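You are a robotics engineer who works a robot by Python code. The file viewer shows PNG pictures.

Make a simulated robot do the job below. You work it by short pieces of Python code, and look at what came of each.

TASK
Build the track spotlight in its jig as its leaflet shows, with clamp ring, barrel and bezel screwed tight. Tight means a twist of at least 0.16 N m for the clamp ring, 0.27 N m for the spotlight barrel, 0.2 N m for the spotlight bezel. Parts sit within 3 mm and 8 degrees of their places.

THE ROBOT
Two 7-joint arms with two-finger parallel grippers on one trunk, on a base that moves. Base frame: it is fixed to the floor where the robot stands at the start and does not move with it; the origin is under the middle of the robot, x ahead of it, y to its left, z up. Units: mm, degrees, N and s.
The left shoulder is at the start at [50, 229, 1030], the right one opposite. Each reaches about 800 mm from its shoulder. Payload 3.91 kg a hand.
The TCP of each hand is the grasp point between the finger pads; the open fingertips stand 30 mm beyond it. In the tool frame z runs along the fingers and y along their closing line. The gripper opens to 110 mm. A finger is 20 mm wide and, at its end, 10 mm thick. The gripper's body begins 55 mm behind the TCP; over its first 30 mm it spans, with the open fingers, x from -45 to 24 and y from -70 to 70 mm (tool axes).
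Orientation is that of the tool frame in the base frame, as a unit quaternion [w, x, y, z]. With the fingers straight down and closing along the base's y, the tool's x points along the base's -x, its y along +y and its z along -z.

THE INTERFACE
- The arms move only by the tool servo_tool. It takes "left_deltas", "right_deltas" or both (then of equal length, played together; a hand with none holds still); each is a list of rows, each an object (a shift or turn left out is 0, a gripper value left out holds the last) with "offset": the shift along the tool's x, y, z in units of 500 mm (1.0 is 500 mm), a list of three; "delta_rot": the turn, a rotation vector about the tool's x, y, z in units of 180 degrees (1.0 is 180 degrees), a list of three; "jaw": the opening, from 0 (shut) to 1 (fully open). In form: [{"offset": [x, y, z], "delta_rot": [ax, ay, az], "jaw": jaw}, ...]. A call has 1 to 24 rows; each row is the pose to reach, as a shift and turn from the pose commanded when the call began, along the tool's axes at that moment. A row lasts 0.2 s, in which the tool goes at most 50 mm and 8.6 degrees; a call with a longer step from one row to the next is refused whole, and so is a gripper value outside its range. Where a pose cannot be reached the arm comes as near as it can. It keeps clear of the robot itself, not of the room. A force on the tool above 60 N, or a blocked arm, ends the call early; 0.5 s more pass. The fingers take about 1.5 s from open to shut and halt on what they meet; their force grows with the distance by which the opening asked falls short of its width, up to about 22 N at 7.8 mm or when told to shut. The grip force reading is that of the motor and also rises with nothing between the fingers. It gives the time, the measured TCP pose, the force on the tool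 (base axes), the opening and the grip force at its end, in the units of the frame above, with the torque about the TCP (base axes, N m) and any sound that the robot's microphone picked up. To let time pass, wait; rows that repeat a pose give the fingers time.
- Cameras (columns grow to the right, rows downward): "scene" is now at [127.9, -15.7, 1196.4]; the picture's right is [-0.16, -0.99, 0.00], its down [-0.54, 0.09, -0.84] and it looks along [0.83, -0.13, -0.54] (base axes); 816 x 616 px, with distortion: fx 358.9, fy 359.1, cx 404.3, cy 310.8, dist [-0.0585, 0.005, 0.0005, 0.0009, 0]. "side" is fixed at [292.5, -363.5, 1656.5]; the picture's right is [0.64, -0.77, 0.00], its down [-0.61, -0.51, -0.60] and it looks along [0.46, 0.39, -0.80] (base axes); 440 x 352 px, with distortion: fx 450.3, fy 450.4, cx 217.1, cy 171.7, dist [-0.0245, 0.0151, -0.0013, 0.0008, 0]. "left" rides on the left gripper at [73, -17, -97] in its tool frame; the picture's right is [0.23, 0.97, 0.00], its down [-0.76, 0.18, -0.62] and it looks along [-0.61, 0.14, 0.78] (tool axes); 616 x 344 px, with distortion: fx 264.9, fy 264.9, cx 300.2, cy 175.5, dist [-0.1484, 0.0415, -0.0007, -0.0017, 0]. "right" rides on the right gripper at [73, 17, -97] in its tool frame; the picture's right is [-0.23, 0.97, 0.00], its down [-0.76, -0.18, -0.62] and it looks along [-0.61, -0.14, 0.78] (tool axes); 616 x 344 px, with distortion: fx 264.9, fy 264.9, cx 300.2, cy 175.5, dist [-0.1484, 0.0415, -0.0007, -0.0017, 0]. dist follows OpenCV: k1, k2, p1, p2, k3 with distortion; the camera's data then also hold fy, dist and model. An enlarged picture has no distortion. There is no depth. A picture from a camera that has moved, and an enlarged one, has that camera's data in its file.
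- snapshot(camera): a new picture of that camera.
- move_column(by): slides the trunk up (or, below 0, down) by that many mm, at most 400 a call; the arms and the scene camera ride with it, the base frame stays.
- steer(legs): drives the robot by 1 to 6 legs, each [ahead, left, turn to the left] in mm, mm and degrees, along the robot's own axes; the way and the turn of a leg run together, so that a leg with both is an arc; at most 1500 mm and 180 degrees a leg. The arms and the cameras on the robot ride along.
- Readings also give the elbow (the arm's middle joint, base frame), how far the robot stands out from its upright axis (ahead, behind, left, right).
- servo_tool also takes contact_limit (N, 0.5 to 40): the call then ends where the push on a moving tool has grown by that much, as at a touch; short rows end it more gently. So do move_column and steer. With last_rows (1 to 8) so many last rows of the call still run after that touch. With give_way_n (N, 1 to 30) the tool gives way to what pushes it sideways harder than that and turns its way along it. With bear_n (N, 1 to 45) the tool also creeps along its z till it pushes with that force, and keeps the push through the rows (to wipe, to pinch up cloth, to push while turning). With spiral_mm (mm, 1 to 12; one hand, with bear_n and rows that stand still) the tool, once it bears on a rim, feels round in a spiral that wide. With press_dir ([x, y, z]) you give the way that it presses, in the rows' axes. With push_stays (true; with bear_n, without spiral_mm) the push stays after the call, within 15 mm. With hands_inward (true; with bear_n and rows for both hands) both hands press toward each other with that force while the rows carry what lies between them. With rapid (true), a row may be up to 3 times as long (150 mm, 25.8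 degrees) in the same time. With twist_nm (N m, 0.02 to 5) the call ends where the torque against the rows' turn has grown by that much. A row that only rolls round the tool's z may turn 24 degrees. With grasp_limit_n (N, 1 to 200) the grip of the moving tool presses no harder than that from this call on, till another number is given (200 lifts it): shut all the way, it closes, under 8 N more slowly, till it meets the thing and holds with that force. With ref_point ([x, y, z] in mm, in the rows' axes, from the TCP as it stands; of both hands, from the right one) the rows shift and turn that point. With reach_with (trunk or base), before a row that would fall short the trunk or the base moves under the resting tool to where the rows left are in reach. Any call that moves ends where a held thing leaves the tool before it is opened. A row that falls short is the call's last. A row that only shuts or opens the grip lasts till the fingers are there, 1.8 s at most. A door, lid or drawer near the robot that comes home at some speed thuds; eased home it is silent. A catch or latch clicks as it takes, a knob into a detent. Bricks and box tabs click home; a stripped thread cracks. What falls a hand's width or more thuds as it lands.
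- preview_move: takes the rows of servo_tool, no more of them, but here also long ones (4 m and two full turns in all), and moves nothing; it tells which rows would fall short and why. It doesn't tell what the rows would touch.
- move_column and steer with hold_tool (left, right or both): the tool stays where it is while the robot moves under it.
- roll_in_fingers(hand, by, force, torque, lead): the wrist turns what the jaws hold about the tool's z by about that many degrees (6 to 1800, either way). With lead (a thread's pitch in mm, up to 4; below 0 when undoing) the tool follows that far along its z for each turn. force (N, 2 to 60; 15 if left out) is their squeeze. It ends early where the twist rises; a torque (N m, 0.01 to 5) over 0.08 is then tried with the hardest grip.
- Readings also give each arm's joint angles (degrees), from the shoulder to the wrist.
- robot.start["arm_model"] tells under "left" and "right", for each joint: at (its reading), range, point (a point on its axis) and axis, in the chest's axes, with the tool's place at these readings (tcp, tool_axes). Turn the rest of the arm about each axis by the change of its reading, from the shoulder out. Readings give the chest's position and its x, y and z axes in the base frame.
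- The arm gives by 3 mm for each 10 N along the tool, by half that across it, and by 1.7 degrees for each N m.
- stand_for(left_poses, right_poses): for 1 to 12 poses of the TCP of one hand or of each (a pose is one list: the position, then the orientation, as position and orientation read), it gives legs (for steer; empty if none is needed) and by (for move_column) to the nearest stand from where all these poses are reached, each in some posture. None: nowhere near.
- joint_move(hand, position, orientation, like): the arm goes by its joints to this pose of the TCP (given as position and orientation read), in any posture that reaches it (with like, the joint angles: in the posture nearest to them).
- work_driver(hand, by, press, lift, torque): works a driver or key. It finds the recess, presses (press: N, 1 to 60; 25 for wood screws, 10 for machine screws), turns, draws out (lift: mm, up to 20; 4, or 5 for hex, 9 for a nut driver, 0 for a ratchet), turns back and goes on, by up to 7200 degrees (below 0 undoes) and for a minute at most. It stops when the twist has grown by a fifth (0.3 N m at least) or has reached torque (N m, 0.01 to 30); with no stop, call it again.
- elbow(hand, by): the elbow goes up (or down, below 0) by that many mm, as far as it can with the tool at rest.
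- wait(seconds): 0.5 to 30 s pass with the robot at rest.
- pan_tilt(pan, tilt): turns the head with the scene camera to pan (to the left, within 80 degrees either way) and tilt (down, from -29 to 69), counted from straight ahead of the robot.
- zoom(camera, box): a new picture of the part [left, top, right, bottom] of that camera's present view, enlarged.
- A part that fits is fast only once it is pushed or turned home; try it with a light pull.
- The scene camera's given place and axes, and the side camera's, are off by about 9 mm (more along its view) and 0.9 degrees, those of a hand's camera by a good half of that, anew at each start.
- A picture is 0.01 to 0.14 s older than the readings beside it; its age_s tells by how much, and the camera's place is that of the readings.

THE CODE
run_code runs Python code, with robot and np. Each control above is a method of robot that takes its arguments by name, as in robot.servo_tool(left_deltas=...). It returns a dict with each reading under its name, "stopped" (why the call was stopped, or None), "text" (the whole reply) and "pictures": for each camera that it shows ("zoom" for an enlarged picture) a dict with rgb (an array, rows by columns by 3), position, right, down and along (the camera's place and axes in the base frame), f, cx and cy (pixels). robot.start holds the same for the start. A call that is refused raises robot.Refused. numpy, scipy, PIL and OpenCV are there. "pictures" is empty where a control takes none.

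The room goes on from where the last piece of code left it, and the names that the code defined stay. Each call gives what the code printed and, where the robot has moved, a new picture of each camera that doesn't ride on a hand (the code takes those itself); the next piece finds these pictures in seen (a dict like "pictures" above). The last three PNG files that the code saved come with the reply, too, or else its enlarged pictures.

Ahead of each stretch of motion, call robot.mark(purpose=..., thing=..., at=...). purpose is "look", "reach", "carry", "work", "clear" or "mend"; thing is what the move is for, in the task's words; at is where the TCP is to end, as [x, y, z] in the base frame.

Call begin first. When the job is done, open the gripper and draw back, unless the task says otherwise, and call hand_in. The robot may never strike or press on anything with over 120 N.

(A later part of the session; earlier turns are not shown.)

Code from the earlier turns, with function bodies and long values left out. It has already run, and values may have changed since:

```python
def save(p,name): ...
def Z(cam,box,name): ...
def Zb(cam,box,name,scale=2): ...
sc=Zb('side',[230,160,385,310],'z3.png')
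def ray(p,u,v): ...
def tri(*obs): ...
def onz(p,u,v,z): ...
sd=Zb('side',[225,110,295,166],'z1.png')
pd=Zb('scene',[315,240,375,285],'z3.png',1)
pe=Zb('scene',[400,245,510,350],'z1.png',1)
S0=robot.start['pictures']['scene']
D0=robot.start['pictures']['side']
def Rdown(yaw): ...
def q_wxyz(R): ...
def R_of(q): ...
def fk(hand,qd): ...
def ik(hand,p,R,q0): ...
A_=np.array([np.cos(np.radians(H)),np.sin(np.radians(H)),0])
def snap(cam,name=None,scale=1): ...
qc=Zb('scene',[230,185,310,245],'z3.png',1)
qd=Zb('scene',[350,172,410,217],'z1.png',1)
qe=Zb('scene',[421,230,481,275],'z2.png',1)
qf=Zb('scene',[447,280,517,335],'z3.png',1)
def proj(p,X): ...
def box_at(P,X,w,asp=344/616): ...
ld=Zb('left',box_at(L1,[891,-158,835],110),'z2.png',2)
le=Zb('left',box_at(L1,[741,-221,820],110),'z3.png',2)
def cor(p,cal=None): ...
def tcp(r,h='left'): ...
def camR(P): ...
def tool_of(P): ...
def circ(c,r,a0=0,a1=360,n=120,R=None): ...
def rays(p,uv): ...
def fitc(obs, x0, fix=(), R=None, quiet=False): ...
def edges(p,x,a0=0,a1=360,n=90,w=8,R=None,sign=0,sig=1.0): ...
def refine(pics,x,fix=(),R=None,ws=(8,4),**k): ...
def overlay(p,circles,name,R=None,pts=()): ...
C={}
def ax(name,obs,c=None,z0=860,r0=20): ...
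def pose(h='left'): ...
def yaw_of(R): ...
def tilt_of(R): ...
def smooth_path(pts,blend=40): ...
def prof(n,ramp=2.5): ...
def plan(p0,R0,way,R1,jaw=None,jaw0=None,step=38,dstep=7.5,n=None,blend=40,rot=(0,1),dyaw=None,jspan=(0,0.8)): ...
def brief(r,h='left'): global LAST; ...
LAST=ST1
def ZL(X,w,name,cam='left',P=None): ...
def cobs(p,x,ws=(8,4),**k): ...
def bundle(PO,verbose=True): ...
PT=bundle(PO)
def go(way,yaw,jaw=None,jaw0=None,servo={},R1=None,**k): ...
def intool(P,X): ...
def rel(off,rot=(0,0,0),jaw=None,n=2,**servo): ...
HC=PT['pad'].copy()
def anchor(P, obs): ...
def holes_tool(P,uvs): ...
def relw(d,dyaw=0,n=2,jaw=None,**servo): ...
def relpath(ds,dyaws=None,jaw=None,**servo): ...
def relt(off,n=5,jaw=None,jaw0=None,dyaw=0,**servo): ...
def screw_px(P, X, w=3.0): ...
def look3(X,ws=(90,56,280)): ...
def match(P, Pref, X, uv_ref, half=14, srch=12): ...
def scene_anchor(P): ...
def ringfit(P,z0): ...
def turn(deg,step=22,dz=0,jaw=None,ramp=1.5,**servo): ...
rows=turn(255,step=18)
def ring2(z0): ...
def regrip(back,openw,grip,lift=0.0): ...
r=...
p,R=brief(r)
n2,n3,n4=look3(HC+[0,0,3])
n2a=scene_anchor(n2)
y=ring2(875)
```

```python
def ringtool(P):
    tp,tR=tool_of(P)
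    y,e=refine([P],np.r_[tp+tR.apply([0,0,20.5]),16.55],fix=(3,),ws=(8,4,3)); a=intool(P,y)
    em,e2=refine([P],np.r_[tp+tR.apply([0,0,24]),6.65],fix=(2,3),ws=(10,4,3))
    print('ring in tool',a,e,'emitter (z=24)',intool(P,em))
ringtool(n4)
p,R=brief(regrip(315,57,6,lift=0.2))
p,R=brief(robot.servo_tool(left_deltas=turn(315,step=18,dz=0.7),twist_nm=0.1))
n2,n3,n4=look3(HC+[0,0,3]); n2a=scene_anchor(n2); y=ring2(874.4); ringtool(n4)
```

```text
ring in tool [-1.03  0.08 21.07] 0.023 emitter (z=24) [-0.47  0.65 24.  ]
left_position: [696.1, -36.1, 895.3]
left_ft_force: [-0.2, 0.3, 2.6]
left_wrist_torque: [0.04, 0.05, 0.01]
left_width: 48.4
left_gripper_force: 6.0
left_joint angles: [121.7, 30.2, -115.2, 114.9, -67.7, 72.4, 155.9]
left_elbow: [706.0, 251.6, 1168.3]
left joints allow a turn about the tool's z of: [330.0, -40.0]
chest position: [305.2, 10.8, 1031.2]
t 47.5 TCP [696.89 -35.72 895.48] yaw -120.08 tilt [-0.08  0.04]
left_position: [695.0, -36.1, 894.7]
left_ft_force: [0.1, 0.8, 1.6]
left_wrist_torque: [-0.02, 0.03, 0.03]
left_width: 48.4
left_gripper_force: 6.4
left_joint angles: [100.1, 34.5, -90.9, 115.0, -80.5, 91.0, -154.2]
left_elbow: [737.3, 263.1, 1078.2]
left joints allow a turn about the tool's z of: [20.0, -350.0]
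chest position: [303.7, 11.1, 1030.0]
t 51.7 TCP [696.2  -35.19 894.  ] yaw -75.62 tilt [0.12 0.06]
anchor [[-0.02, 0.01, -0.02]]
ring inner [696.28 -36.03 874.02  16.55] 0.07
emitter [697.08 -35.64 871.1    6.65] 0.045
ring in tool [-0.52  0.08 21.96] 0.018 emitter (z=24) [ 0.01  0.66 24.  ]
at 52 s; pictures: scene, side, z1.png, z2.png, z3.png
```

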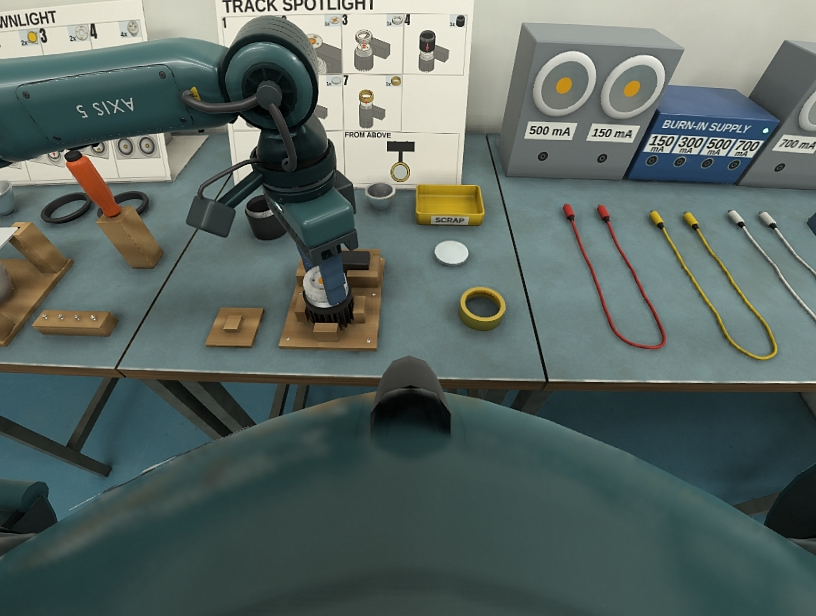

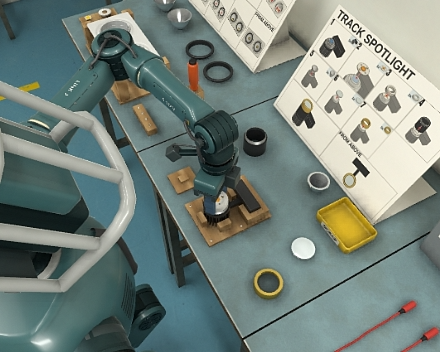

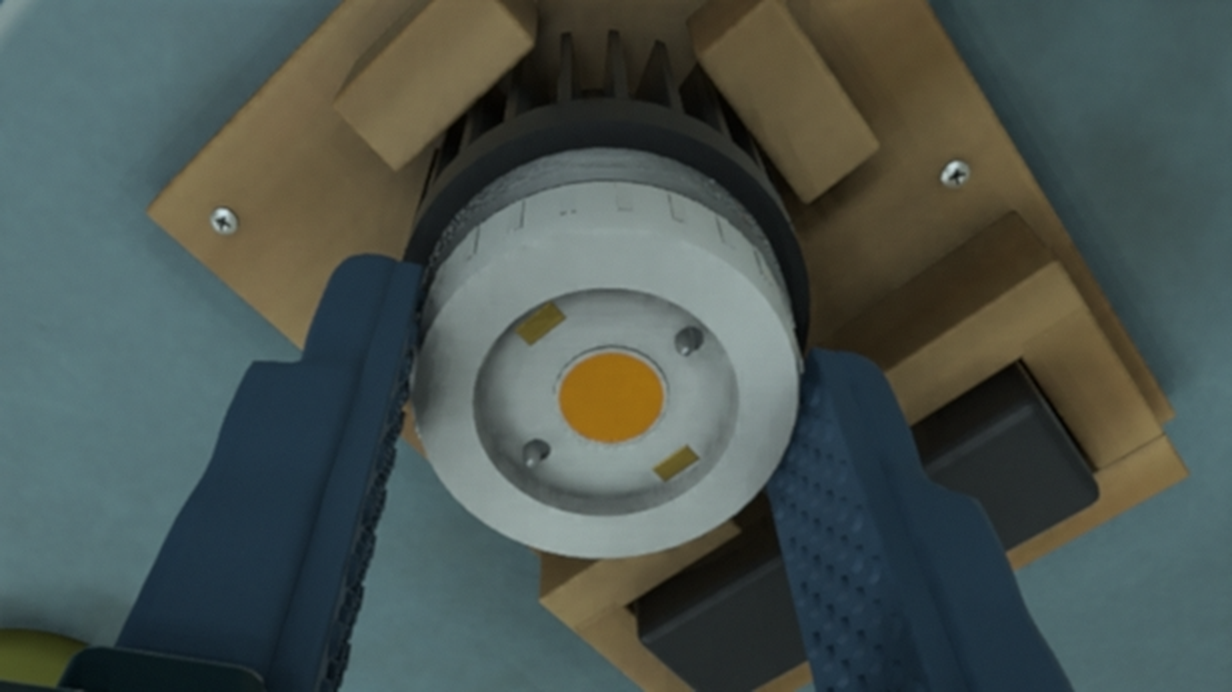

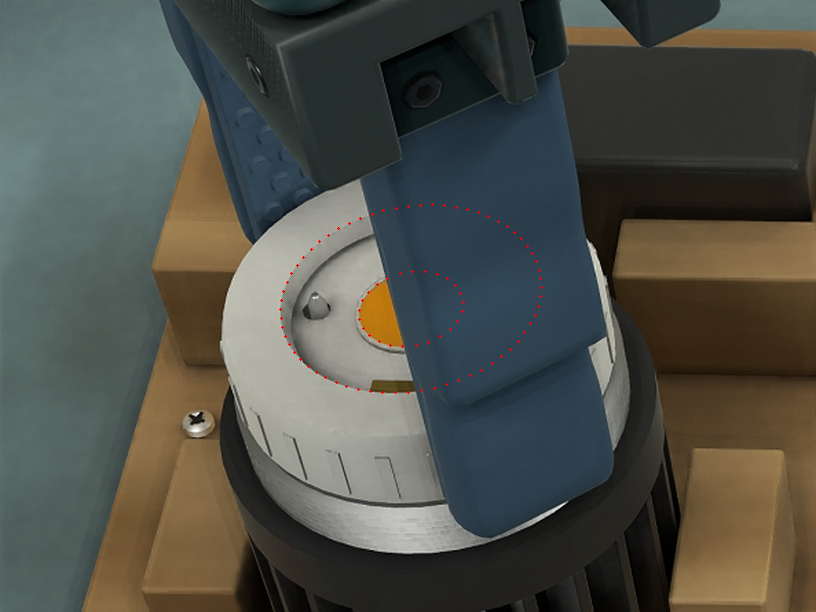

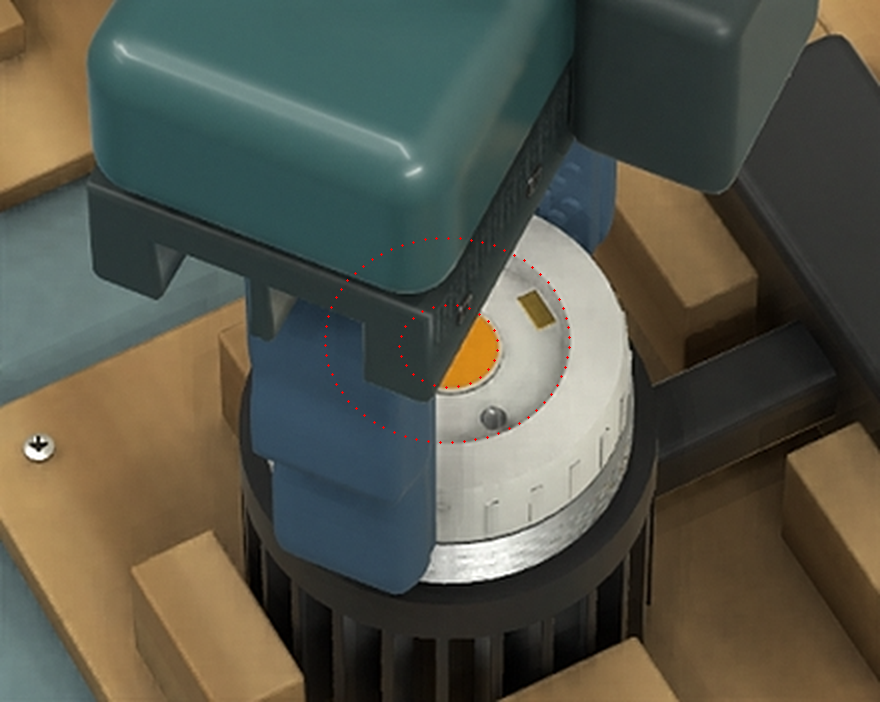

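```python
p,R=brief(regrip(315,57,7,lift=0.0))
p,R=brief(robot.servo_tool(left_deltas=turn(290,step=12.6,dz=0.8,ramp=1.0),twist_nm=0.09))
n2,n3,n4=look3(HC+[0,0,3]); n2a=scene_anchor(n2); y=ring2(873.4); ringtool(n4)
```

```text
left_position: [695.3, -36.6, 895.0]
left_ft_force: [0.4, 0.9, 0.3]
left_wrist_torque: [0.01, -0.04, -0.02]
left_width: 48.4
left_gripper_force: 6.7
left_joint angles: [121.5, 30.1, -115.0, 114.8, -67.9, 72.7, 156.0]
left_elbow: [709.0, 251.4, 1167.1]
left joints allow a turn about the tool's z of: [330.0, -40.0]
chest position: [303.8, 11.1, 1030.2]
t 56.4 TCP [695.24 -36.71 893.39] yaw -120.10 tilt [-0.04  0.34]
Traceback (most recent call last):
  File "code44", line 2, in <module>
    p,R=brief(robot.servo_tool(left_deltas=turn(290,step=12.6,dz=0.8,ramp=1.0),twist_nm=0.09))
              ~~~~~~~~~~~~~~~~^^^^^^^^^^^^^^^^^^^^^^^^^^^^^^^^^^^^^^^^^^^^^^^^^^^^^^^^^^^^^^^
Refused: the rows must be a list of 1 to 24 entries
at 56 s; pictures: scene, side
```

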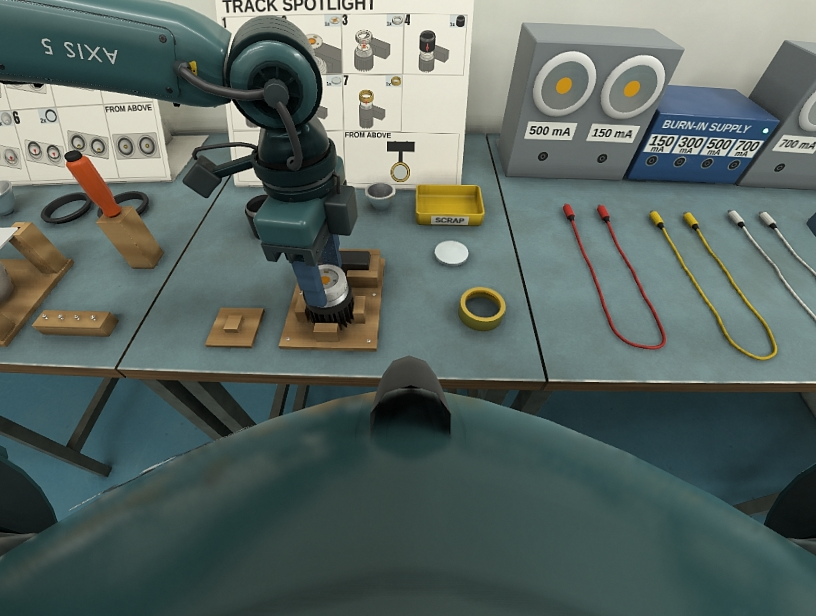

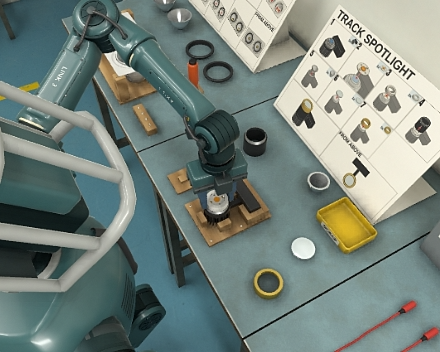

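```python
def turn_n(deg,n,dz=0,jaw=None):
    rows=[]
    for i in range(1,n+1):
        row={'offset':[0,0,float(dz*i/n/500)],'delta_rot':[0,0,float(deg*i/n/180)]}
        if jaw is not None: row['jaw']=jaw
        rows.append(row)
    return rows
p,R=brief(robot.servo_tool(left_deltas=turn_n(276,24,dz=0.77),twist_nm=0.09))
n2,n3,n4=look3(HC+[0,0,3]); n2a=scene_anchor(n2); y=ring2(873.4); ringtool(n4)
```

```text
left_position: [697.3, -36.2, 896.3]
left_ft_force: [-1.3, 0.3, 0.6]
left_wrist_torque: [-0.02, 0.0, -0.08]
left_width: 48.3
left_gripper_force: 5.4
left_joint angles: [107.3, 33.9, -98.6, 114.8, -76.6, 85.4, -15.9]
left_elbow: [729.8, 262.1, 1107.7]
left joints allow a turn about the tool's z of: [150.0, -210.0]
chest position: [304.7, 10.5, 1028.1]
stopped in row 17 (left hand): the torque grew by the amount asked; the commanded pose is now the measured one
t 60.2 TCP [696.43 -36.74 894.06] yaw 63.85 tilt [0.19 0.08]
anchor [[-0.02, -0.03, -0.02]]
ring inner [696.96 -36.28 873.36  16.55] 0.052
emitter [697.56 -35.91 871.1    6.65] 0.079
ring in tool [-0.63  0.04 22.12] 0.017 emitter (z=24) [-1.   -0.37 24.  ]
at 60 s; pictures: scene, side, z1.png, z2.png, z3.png
```

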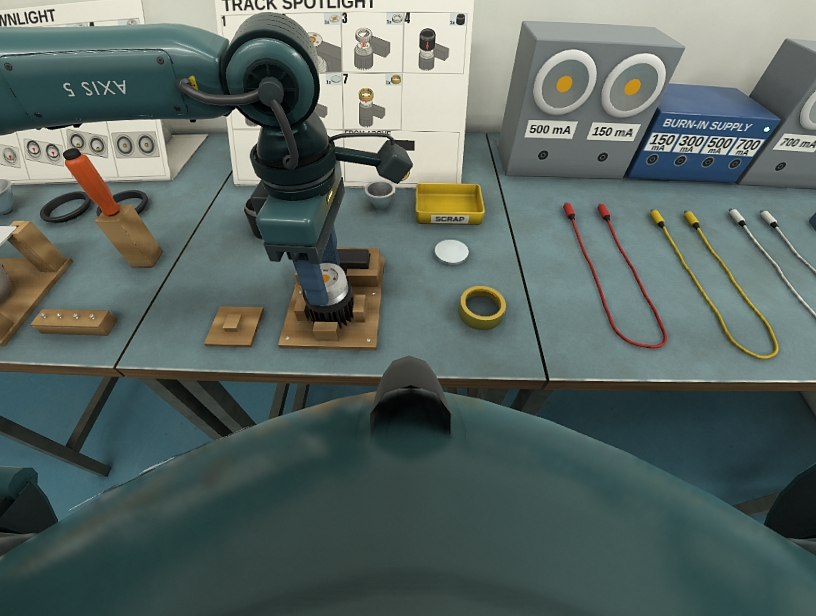

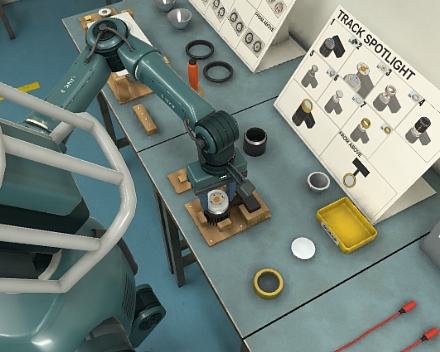

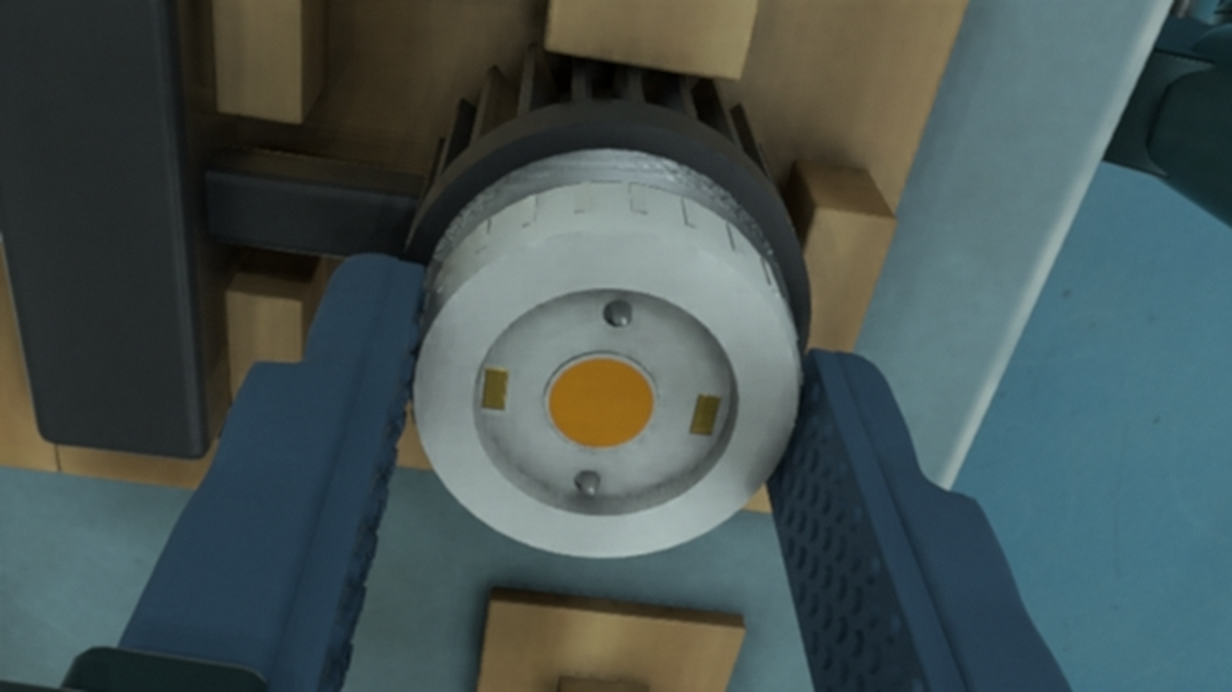

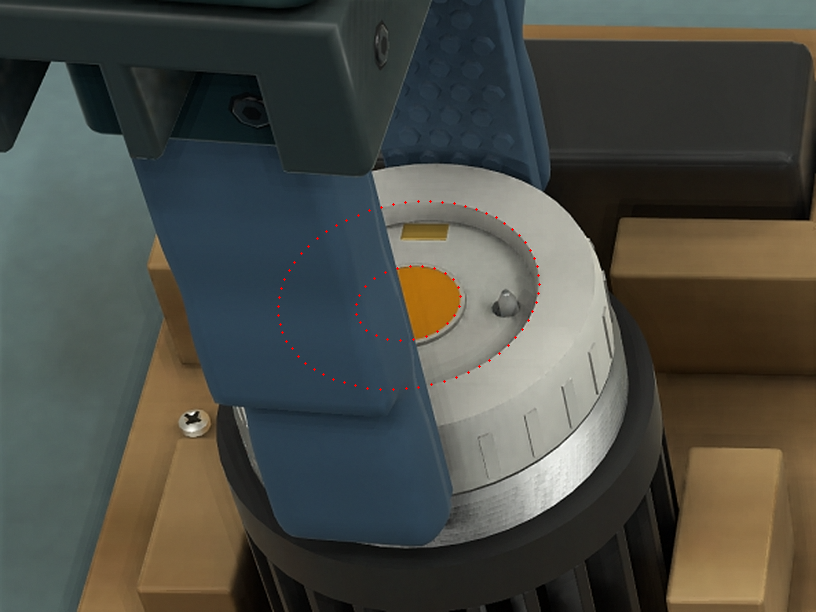

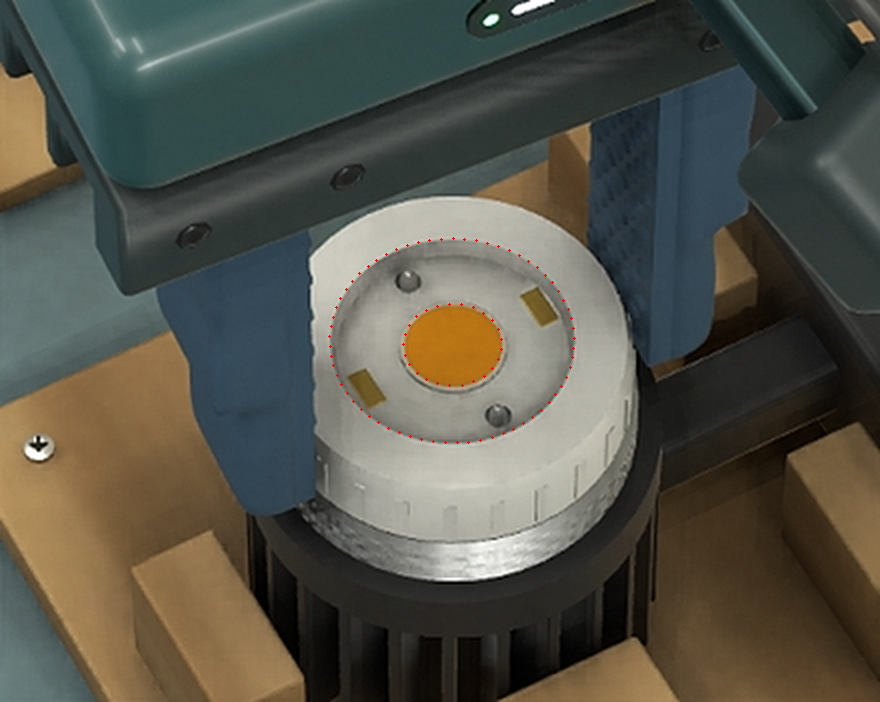

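```python
def tighten(deg,n,tw,**k):
    r=robot.servo_tool(left_deltas=turn_n(deg,n),twist_nm=tw,**k); out=brief(r); return out
h0=n4
p,R=tighten(8,16,0.26)
n4=ZL(p+R.apply([3,0,28]),280,'z1.png')
```

```text
left_position: [697.3, -36.3, 896.2]
left_ft_force: [0.5, -0.2, 0.1]
left_wrist_torque: [0.01, 0.02, 0.24]
left_width: 48.4
left_gripper_force: 7.6
left_joint angles: [106.7, 33.8, -97.9, 114.8, -76.9, 85.9, -22.9]
left_elbow: [730.8, 259.6, 1103.6]
left joints allow a turn about the tool's z of: [150.0, -220.0]
chest position: [304.7, 10.6, 1028.1]
t 64.8 TCP [696.59 -36.95 894.62] yaw 56.81 tilt [0.21 0.27]
at 65 s; pictures: scene, side, z1.png
```

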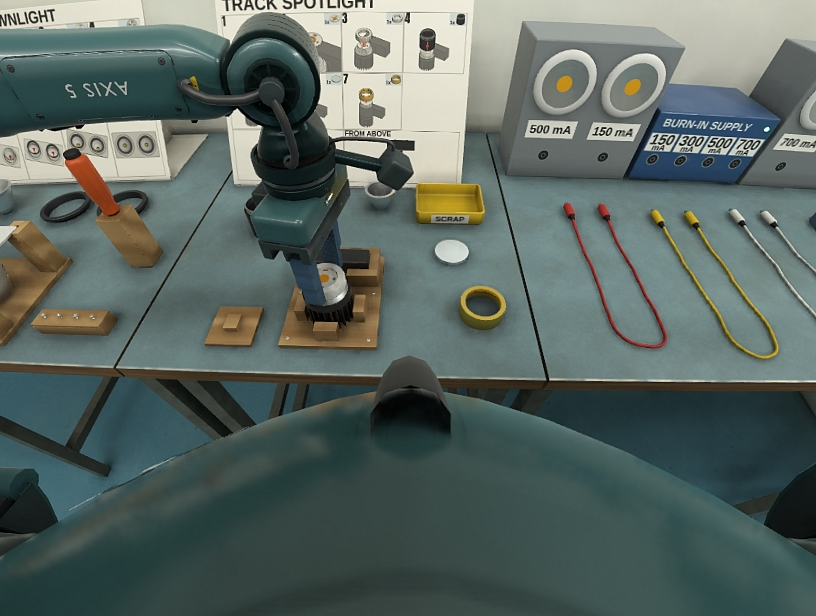

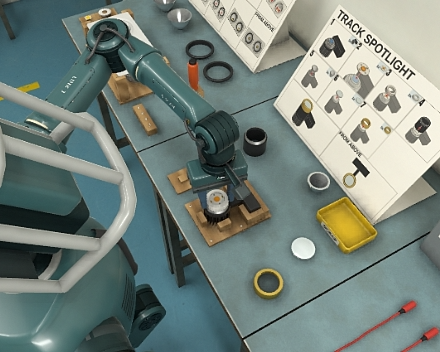

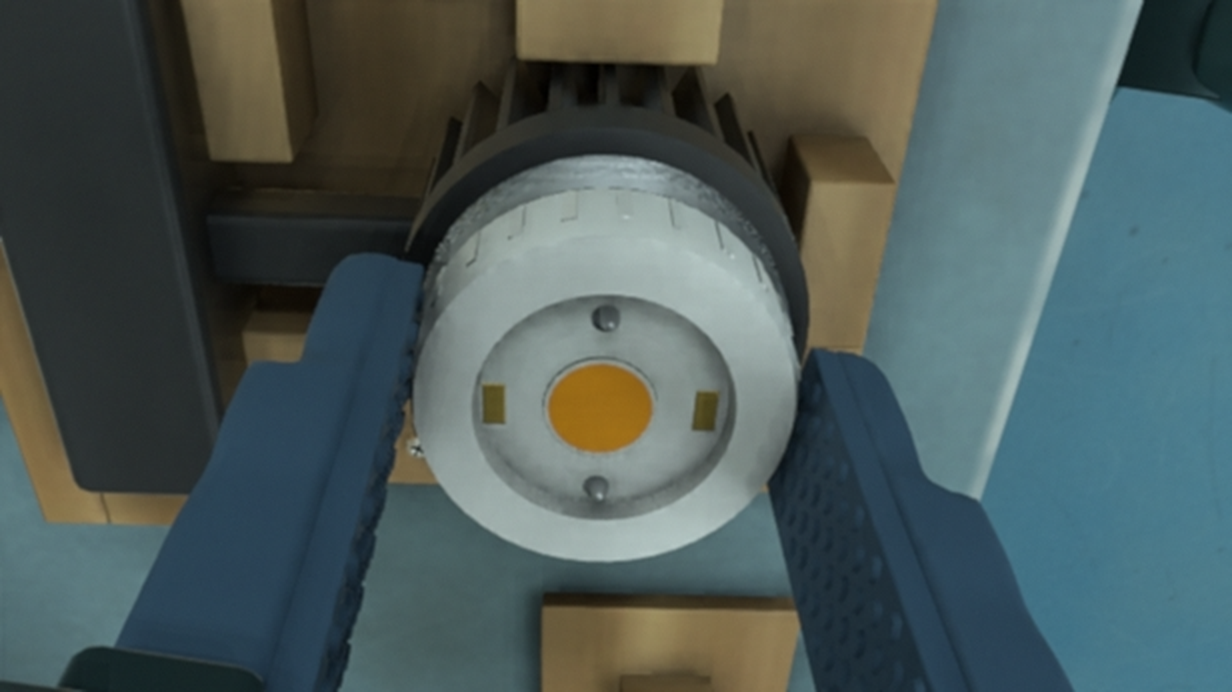

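```python
r=robot.wait(seconds=0.5); print([l for l in r['text'].split('\n') if l.startswith('left') and ('torque' in l or 'force' in l)])
```

```text
['left_ft_force: [0.0, 1.1, -0.1]', 'left_mean force: [-0.13, -0.16, -0.2]', 'left_wrist_torque: [0.02, 0.0, 0.21]', 'left_gripper_force: 7.3']
at 65 s; pictures: scene, side
```

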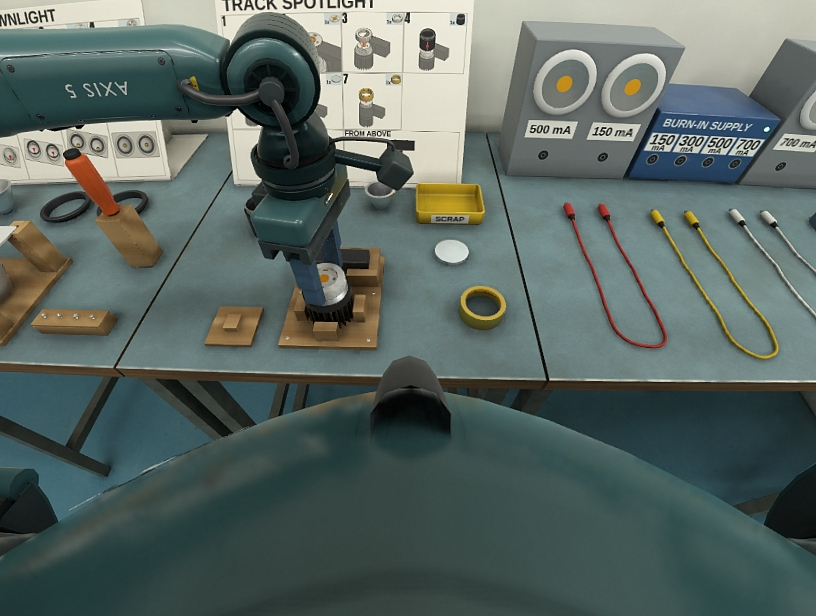

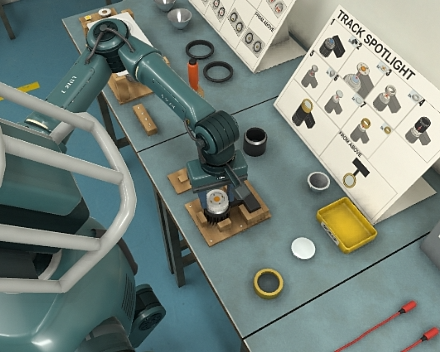

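```python
C['bartop'],e=refine([qc,pd,sd],np.r_[PT['barc'],24.2],ws=(10,5,3),sign=1); print('bar inner',C['bartop'],e)
bc=C['bartop'][:2]
ax('bartopo',[(qc,[(161,212),(365,97),(502,160),(270,287)]),(sd,[(385,213),(251,310),(519,305)])],bc,849,26)
ax('barthrb',[(qc,[(300,334),(220,318),(440,297),(514,205)]),(pd,[(340,328)]),(sd,[(385,436)])],bc,841,26)
ax('barsh',[(qc,[(155,262),(534,205),(510,160)]),(pd,[(192,272),(523,255)]),(sd,[(234,335),(533,335)])],bc,841,29)
ax('barbot',[(qc,[(385,561),(290,543),(520,525),(603,420)]),(pd,[(370,552)]),(sd,[(370,583)])],bc,800,29)
ax('barledge',[(qc,[(375,143),(260,172),(460,160)]),(pd,[(355,211)]),(sd,[(385,243)])],bc,841,24)
ax('barledge2',[(qc,[(375,156),(260,185)]),(pd,[(355,222)])],bc,841,22)
C['reftop'],e=refine([qd,(sc),ld],np.r_[PT['refc'],20],ws=(14,6,3)); print('ref inner',C['reftop'],e)
rc=C['reftop'][:2]
ax('reftopo',[(qd,[(206,250),(615,243),(410,363),(410,129)]),(sc,[(437,95),(544,95)])],rc,834,24)
ax('refrimb',[(qd,[(410,385),(300,365),(520,362)])],rc,830,24)
ax('refbot',[(qd,[(425,523),(380,515),(470,512)]),(sc,[(487,150)])],rc,800,8)
C['lenstop'],e=refine([qe,le,pe],np.r_[PT['lensc'],24],ws=(14,6,3),sign=-1); print('lens',C['lenstop'],e)
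lcn=C['lenstop'][:2]
ax('lensbot',[(qe,[(425,481),(300,458),(560,455)]),(pe,[(440,355)]),(le,[(810,450),(700,283)])],lcn,800,24)
C['beztop'],e=refine([qf,pe,sc],np.r_[PT['bezc'],29],ws=(14,6,3)); print('bez',C['beztop'],e)
bz=C['beztop'][:2]
ax('bezin',[(qf,[(215,240),(400,108),(617,285),(435,414)])],bz,819,23)
ax('bezinb',[(qf,[(390,131),(300,148),(520,170)]),(pe,[(505,427)])],bz,816,22)
ax('bezbot',[(qf,[(415,563),(250,510),(560,510),(140,345)]),(pe,[(505,562)])],bz,800,29)
overlay(qc,[C[k] for k in ('bartop','bartopo','barthrb','barsh','barbot','barledge','barledge2')],'z1.png')
overlay(qd,[C[k] for k in ('reftop','reftopo','refrimb','refbot')],'z2.png')
overlay(qe,[C[k] for k in ('lenstop','lensbot')],'z3.png')
```

```text
bar inner [913.73  18.9  849.07  23.71] 0.064
bartopo [913.73  18.9  848.09  25.8 ] 0.228
barthrb [913.73  18.9  841.22  26.07] 0.176
barsh [913.73  18.9  840.91  28.98] 0.034
barbot [913.73  18.9  799.31  29.05] 0.267
barledge [913.73  18.9  841.4   23.19] 0.047
barledge2 [913.73  18.9  839.33  23.05] 0.278
ref inner [ 903.66 -168.61  833.76   21.11] 0.302
reftopo [ 903.66 -168.61  833.65   25.52] 0.258
refrimb [ 903.66 -168.61  828.51   22.35] 0.099
refbot [ 903.66 -168.61  798.69    8.92] 0.051
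lens [ 750.71 -230.09  807.39   25.19] 0.164
lensbot [ 750.71 -230.09  802.51   25.05] 0.647
bez [ 635.95 -218.67  820.4    28.41] 0.043
bezin [ 635.95 -218.67  820.51   22.83] 0.033
bezinb [ 635.95 -218.67  818.18   21.24] 0.073
bezbot [ 635.95 -218.67  800.57   28.82] 0.279
at 65 s; pictures: z1.png, z2.png, z3.png
```

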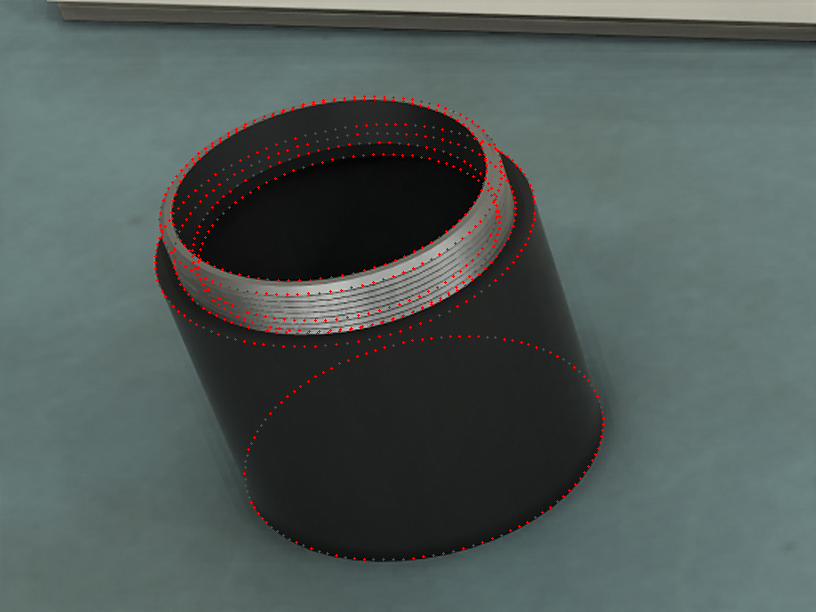

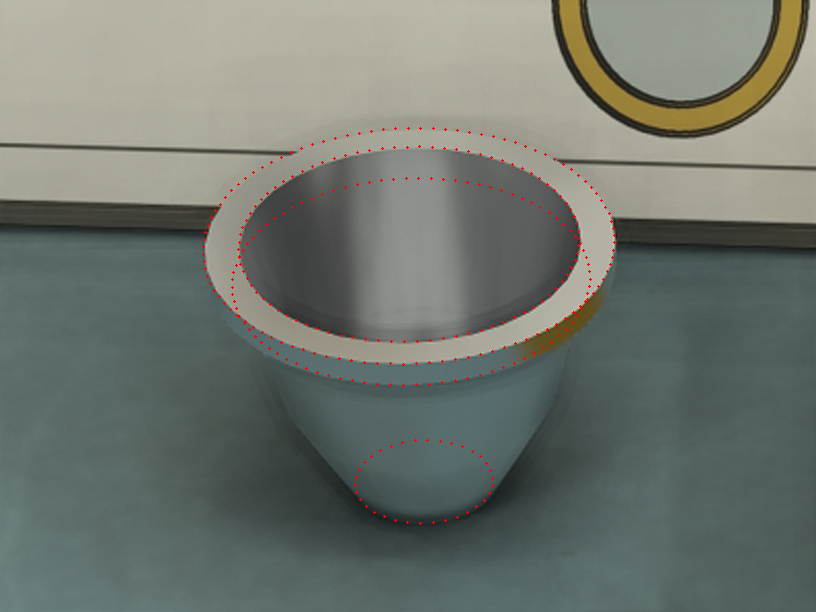

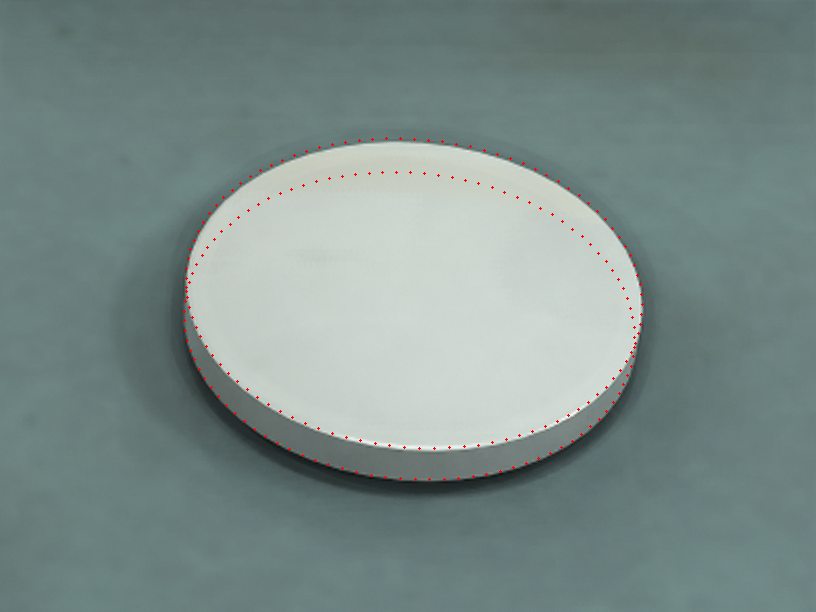

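```python
print('leaflet foot a',[round(onz(cor(qd),u,v,800)@A_) for u,v in ((100,228),(700,243))],'top',tri((cor(S0),338,143),(cor(D0),338,4))[0]@A_)
robot.mark(purpose='clear',thing='clamp ring',at=[696.5,-36.5,895])
p,R=relpath([[0,0,0]],jaw=[0.56])
BC=C['bartop'][:3].copy()
robot.mark(purpose='reach',thing='spotlight barrel',at=[913.7,18.9,851])
p,R=go([[p[0],p[1],935],[BC[0],BC[1],925],[BC[0],BC[1],886]],85,jaw=0.69,jaw0=0.56,blend=45,step=36,rot=(0.1,0.9))
n2=ZL(HC+[0,0,3],80,'z2.png','scene'); n3=ZL(HC,50,'z3.png','side'); n4=ZL(BC,260,'z1.png')
y,e=refine([n4],C['bartop'],fix=(2,),ws=(20,8,3),sign=1); print(y,e,intool(n4,y))
y2,e=refine([n4],y*[1,1,1,0]+[0,0,0,23.7],fix=(3,),ws=(4,3),sign=1); print(y2,e,intool(n4,y2))
overlay(n4,[y2],'z1.png')
n2a=scene_anchor(n2); y=ring2(873.4)
```

```text
leaflet foot a [959, 956] top 1116.4697624610276
left_position: [697.4, -36.3, 896.3]
left_ft_force: [0.7, -0.1, 0.2]
left_mean force: [-0.57, -0.35, -0.07]
left_wrist_torque: [-0.02, -0.04, 0.02]
left_width: 61.5
left_gripper_force: 0.1
left_joint angles: [106.7, 33.8, -97.9, 114.8, -77.0, 86.0, -23.4]
left_elbow: [729.7, 260.4, 1102.6]
left joints allow a turn about the tool's z of: [150.0, -220.0]
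chest position: [304.7, 10.6, 1028.1]
t 65.8 TCP [696.94 -37.41 894.22] yaw 56.13 tilt [0.22 0.18]
left_position: [914.0, 19.8, 886.5]
left_ft_force: [0.5, -0.7, -0.5]
left_wrist_torque: [0.03, 0.01, -0.02]
left_width: 75.6
left_gripper_force: 0.0
left_joint angles: [101.8, 34.2, -101.0, 71.4, -79.4, 89.3, -37.8]
left_elbow: [736.1, 260.6, 1077.4]
left joints allow a turn about the tool's z of: [130.0, -210.0]
chest position: [305.0, 11.0, 1026.3]
t 68.6 TCP [914.    18.71 886.76] yaw 85.09 tilt [-0.18  0.02]
[913.09  17.57 849.07  23.6 ] 0.019 [ 1.22  0.69 37.69]
[913.03  17.86 848.52  23.7 ] 0.019 [ 0.94  0.77 38.24]
anchor [[0.02, -0.02, 0.02]]
ring inner [697.44 -35.75 873.39  16.55] 0.079
emitter [698.01 -35.4  871.1    6.65] 0.084
at 69 s; pictures: scene, side, z1.png, z2.png, z3.png
```

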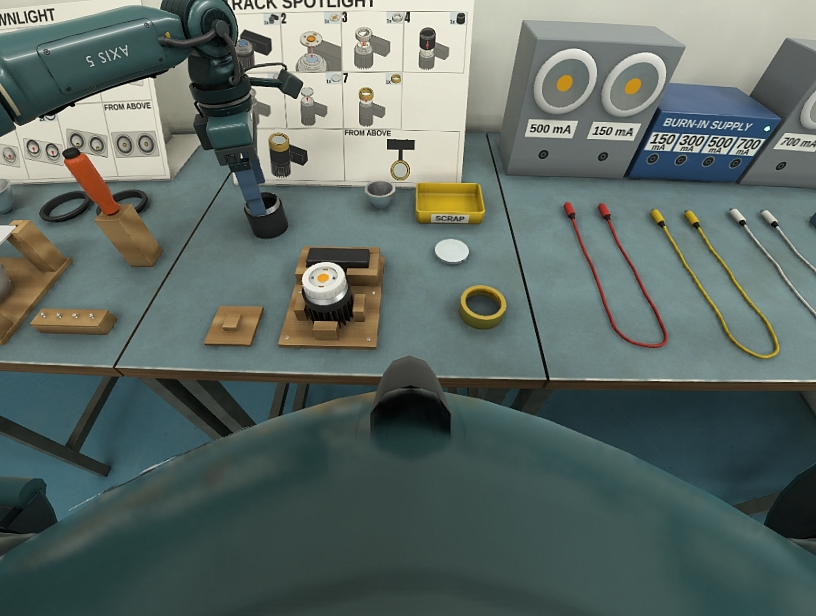

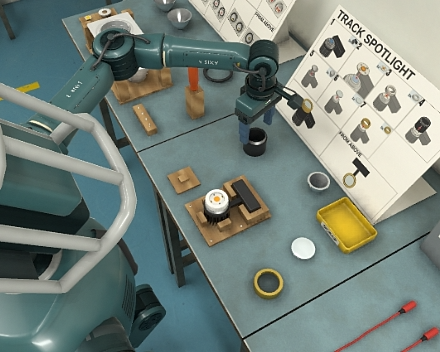

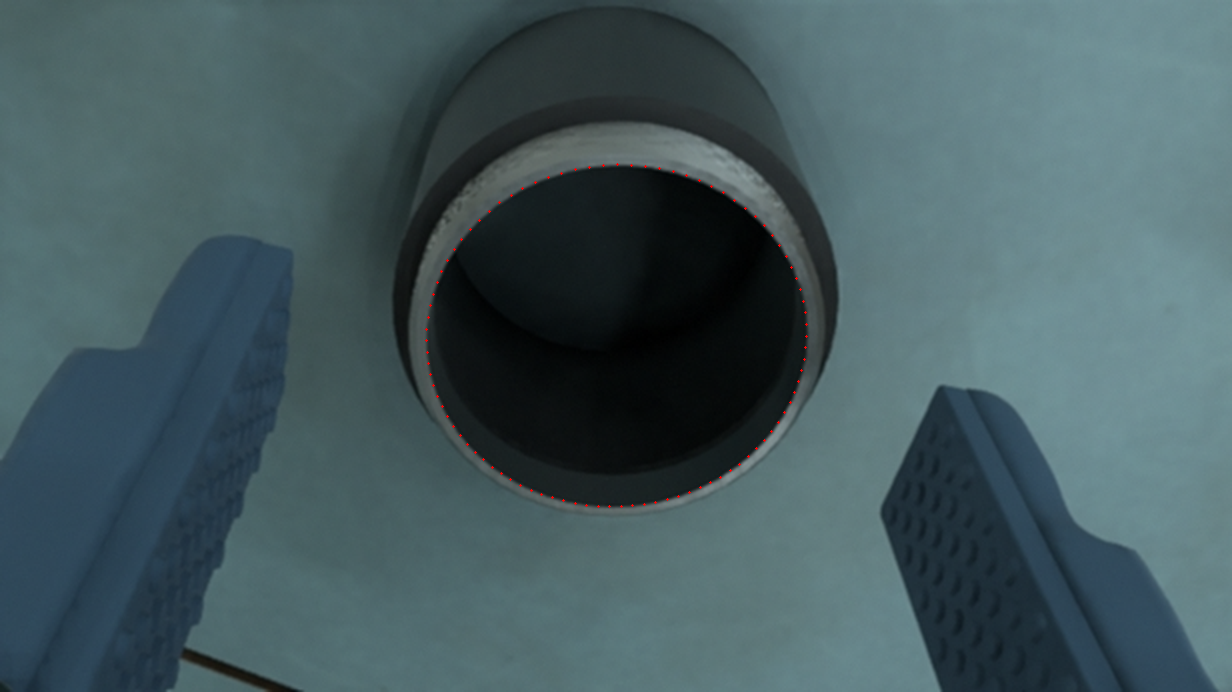

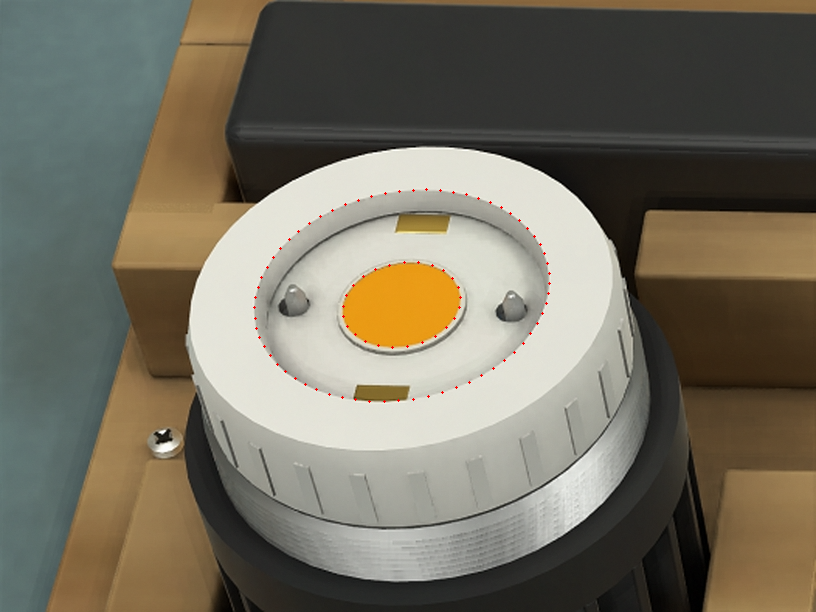

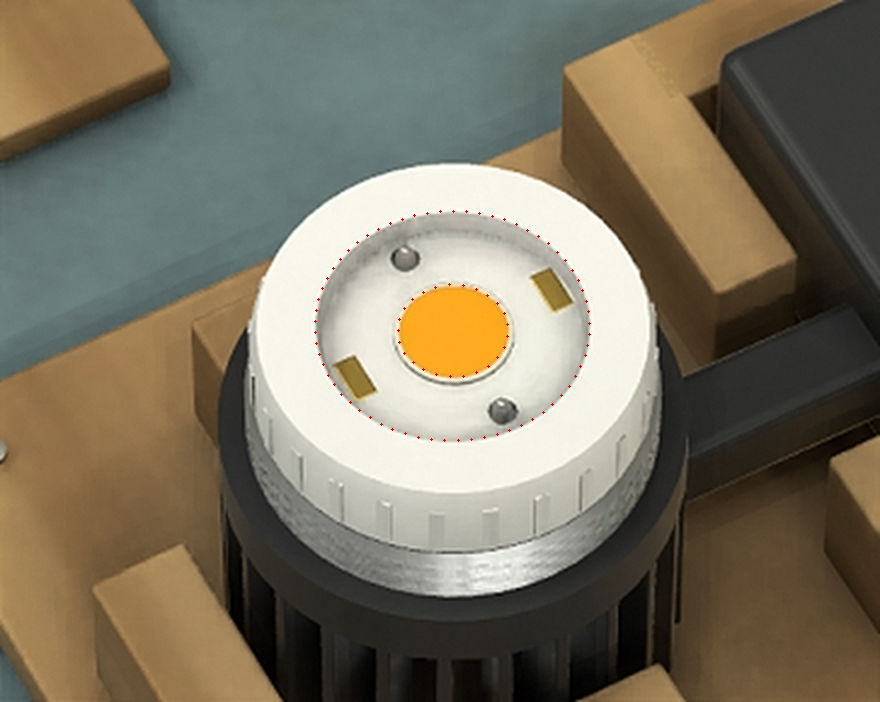

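```python
HC=np.array([697.45,-35.75,868.76])
p,R=relt([0.9,0.6,36],n=6,jaw=0.6,jaw0=0.69)
n4=ZL(BC,320,'z1.png')
def bartool(P,z=2,ws=(20,8,3)):
    tp,tR=tool_of(P)
    y,e=refine([P],np.r_[tp+tR.apply([0,0,z]),23.65],fix=(2,),ws=ws,sign=1)
    y,e=refine([P],y*[1,1,1,0]+[0,0,0,23.65],fix=(3,),ws=(4,3),sign=1); print('barrel',y,e,'in tool',intool(P,y)); return y
y=bartool(n4); overlay(n4,[y],'z1.png')
```

```text
left_position: [914.1, 19.1, 850.3]
left_ft_force: [-0.8, -1.1, -0.4]
left_wrist_torque: [-0.02, -0.01, 0.01]
left_width: 66.6
left_gripper_force: 0.0
left_joint angles: [98.7, 34.3, -103.1, 72.3, -80.6, 84.6, -37.3]
left_elbow: [737.8, 261.1, 1064.9]
left joints allow a turn about the tool's z of: [130.0, -210.0]
chest position: [306.5, 10.7, 1029.3]
t 70.0 TCP [913.7   18.86 849.56] yaw 85.12 tilt [-0.1   0.11]
barrel [913.34  18.44 848.77  23.65] 0.024 in tool [0.45 0.32 0.78]
at 70 s; pictures: scene, side, z1.png
```

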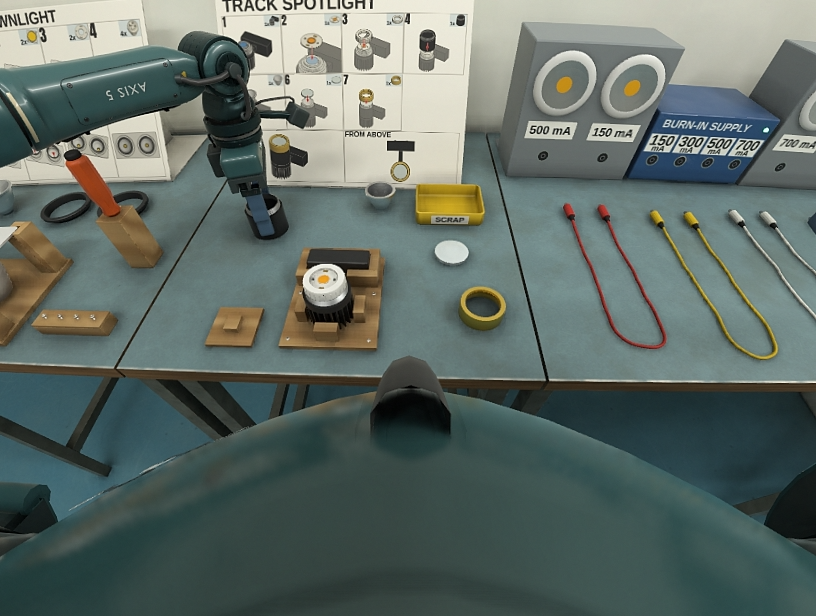

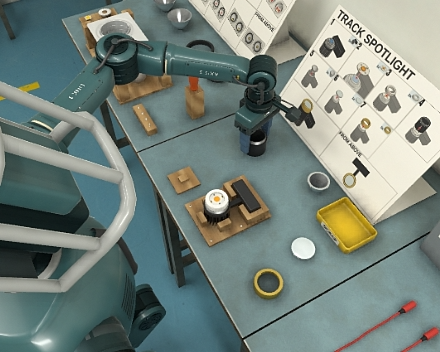

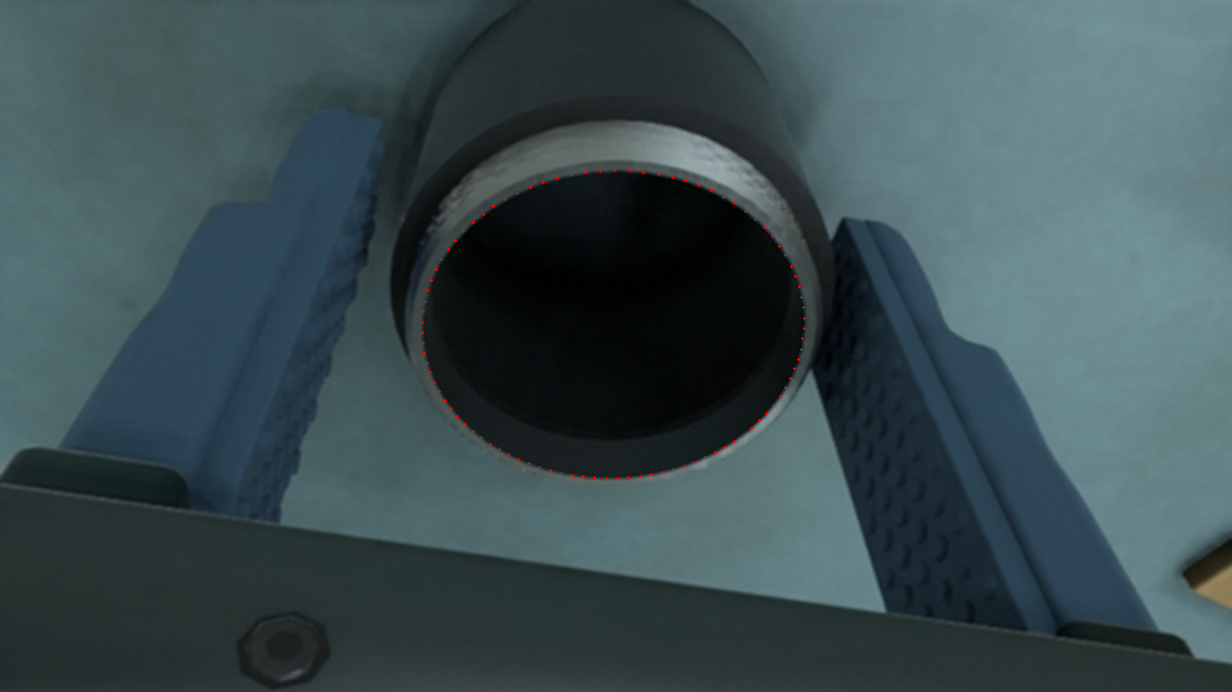

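```python
p,R=rel([0,0,0],jaw=0,n=1,grasp_limit_n=15)
assert 54<LAST['left_width']<60
robot.mark(purpose='carry',thing='spotlight barrel',at=[697.4,-35.8,911])
p,R=go([[p[0],p[1],950],[HC[0],HC[1],950],[HC[0],HC[1],928]],185,blend=60,step=32,dstep=8.3,rot=(0.08,0.97))
n2,n3,n4=look3(HC+[0,0,28],(130,76,340)); n2a=scene_anchor(n2)
yt=bartool(n4,0.8,(6,3))
```

```text
left_position: [914.0, 19.0, 850.4]
left_ft_force: [0.3, 0.1, 0.8]
left_mean force: [-0.22, 0.14, 0.05]
left_wrist_torque: [0.0, -0.04, -0.04]
left_width: 57.3
left_gripper_force: 12.9
left_joint angles: [98.8, 34.3, -103.1, 72.4, -80.6, 84.6, -37.2]
left_elbow: [737.8, 261.1, 1064.9]
left joints allow a turn about the tool's z of: [130.0, -210.0]
chest position: [306.4, 10.7, 1029.3]
t 71.2 TCP [913.61  18.86 849.64] yaw 85.11 tilt [-0.04  0.1 ]
left_position: [695.4, -35.1, 927.8]
left_ft_force: [0.8, -0.3, -0.8]
left_wrist_torque: [0.01, 0.01, -0.03]
left_width: 57.3
left_gripper_force: 13.3
left_joint angles: [119.1, 32.8, -105.6, 113.6, -67.4, 81.7, 101.3]
left_elbow: [709.8, 262.7, 1153.4]
left joints allow a turn about the tool's z of: [280.0, -100.0]
chest position: [305.8, 11.4, 1027.7]
t 74.8 TCP [697.12 -35.06 928.23] yaw -175.44 tilt [0.08 0.17]
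anchor [[0.03, 0.01, 0.02], [0.02, -0.09, 0.02]]
barrel [699.65 -34.42 929.24  23.65] 0.163 in tool [ 2.58 -0.44 -1.  ]
at 75 s; pictures: scene, side, z2.png, z3.png, z1.png
```

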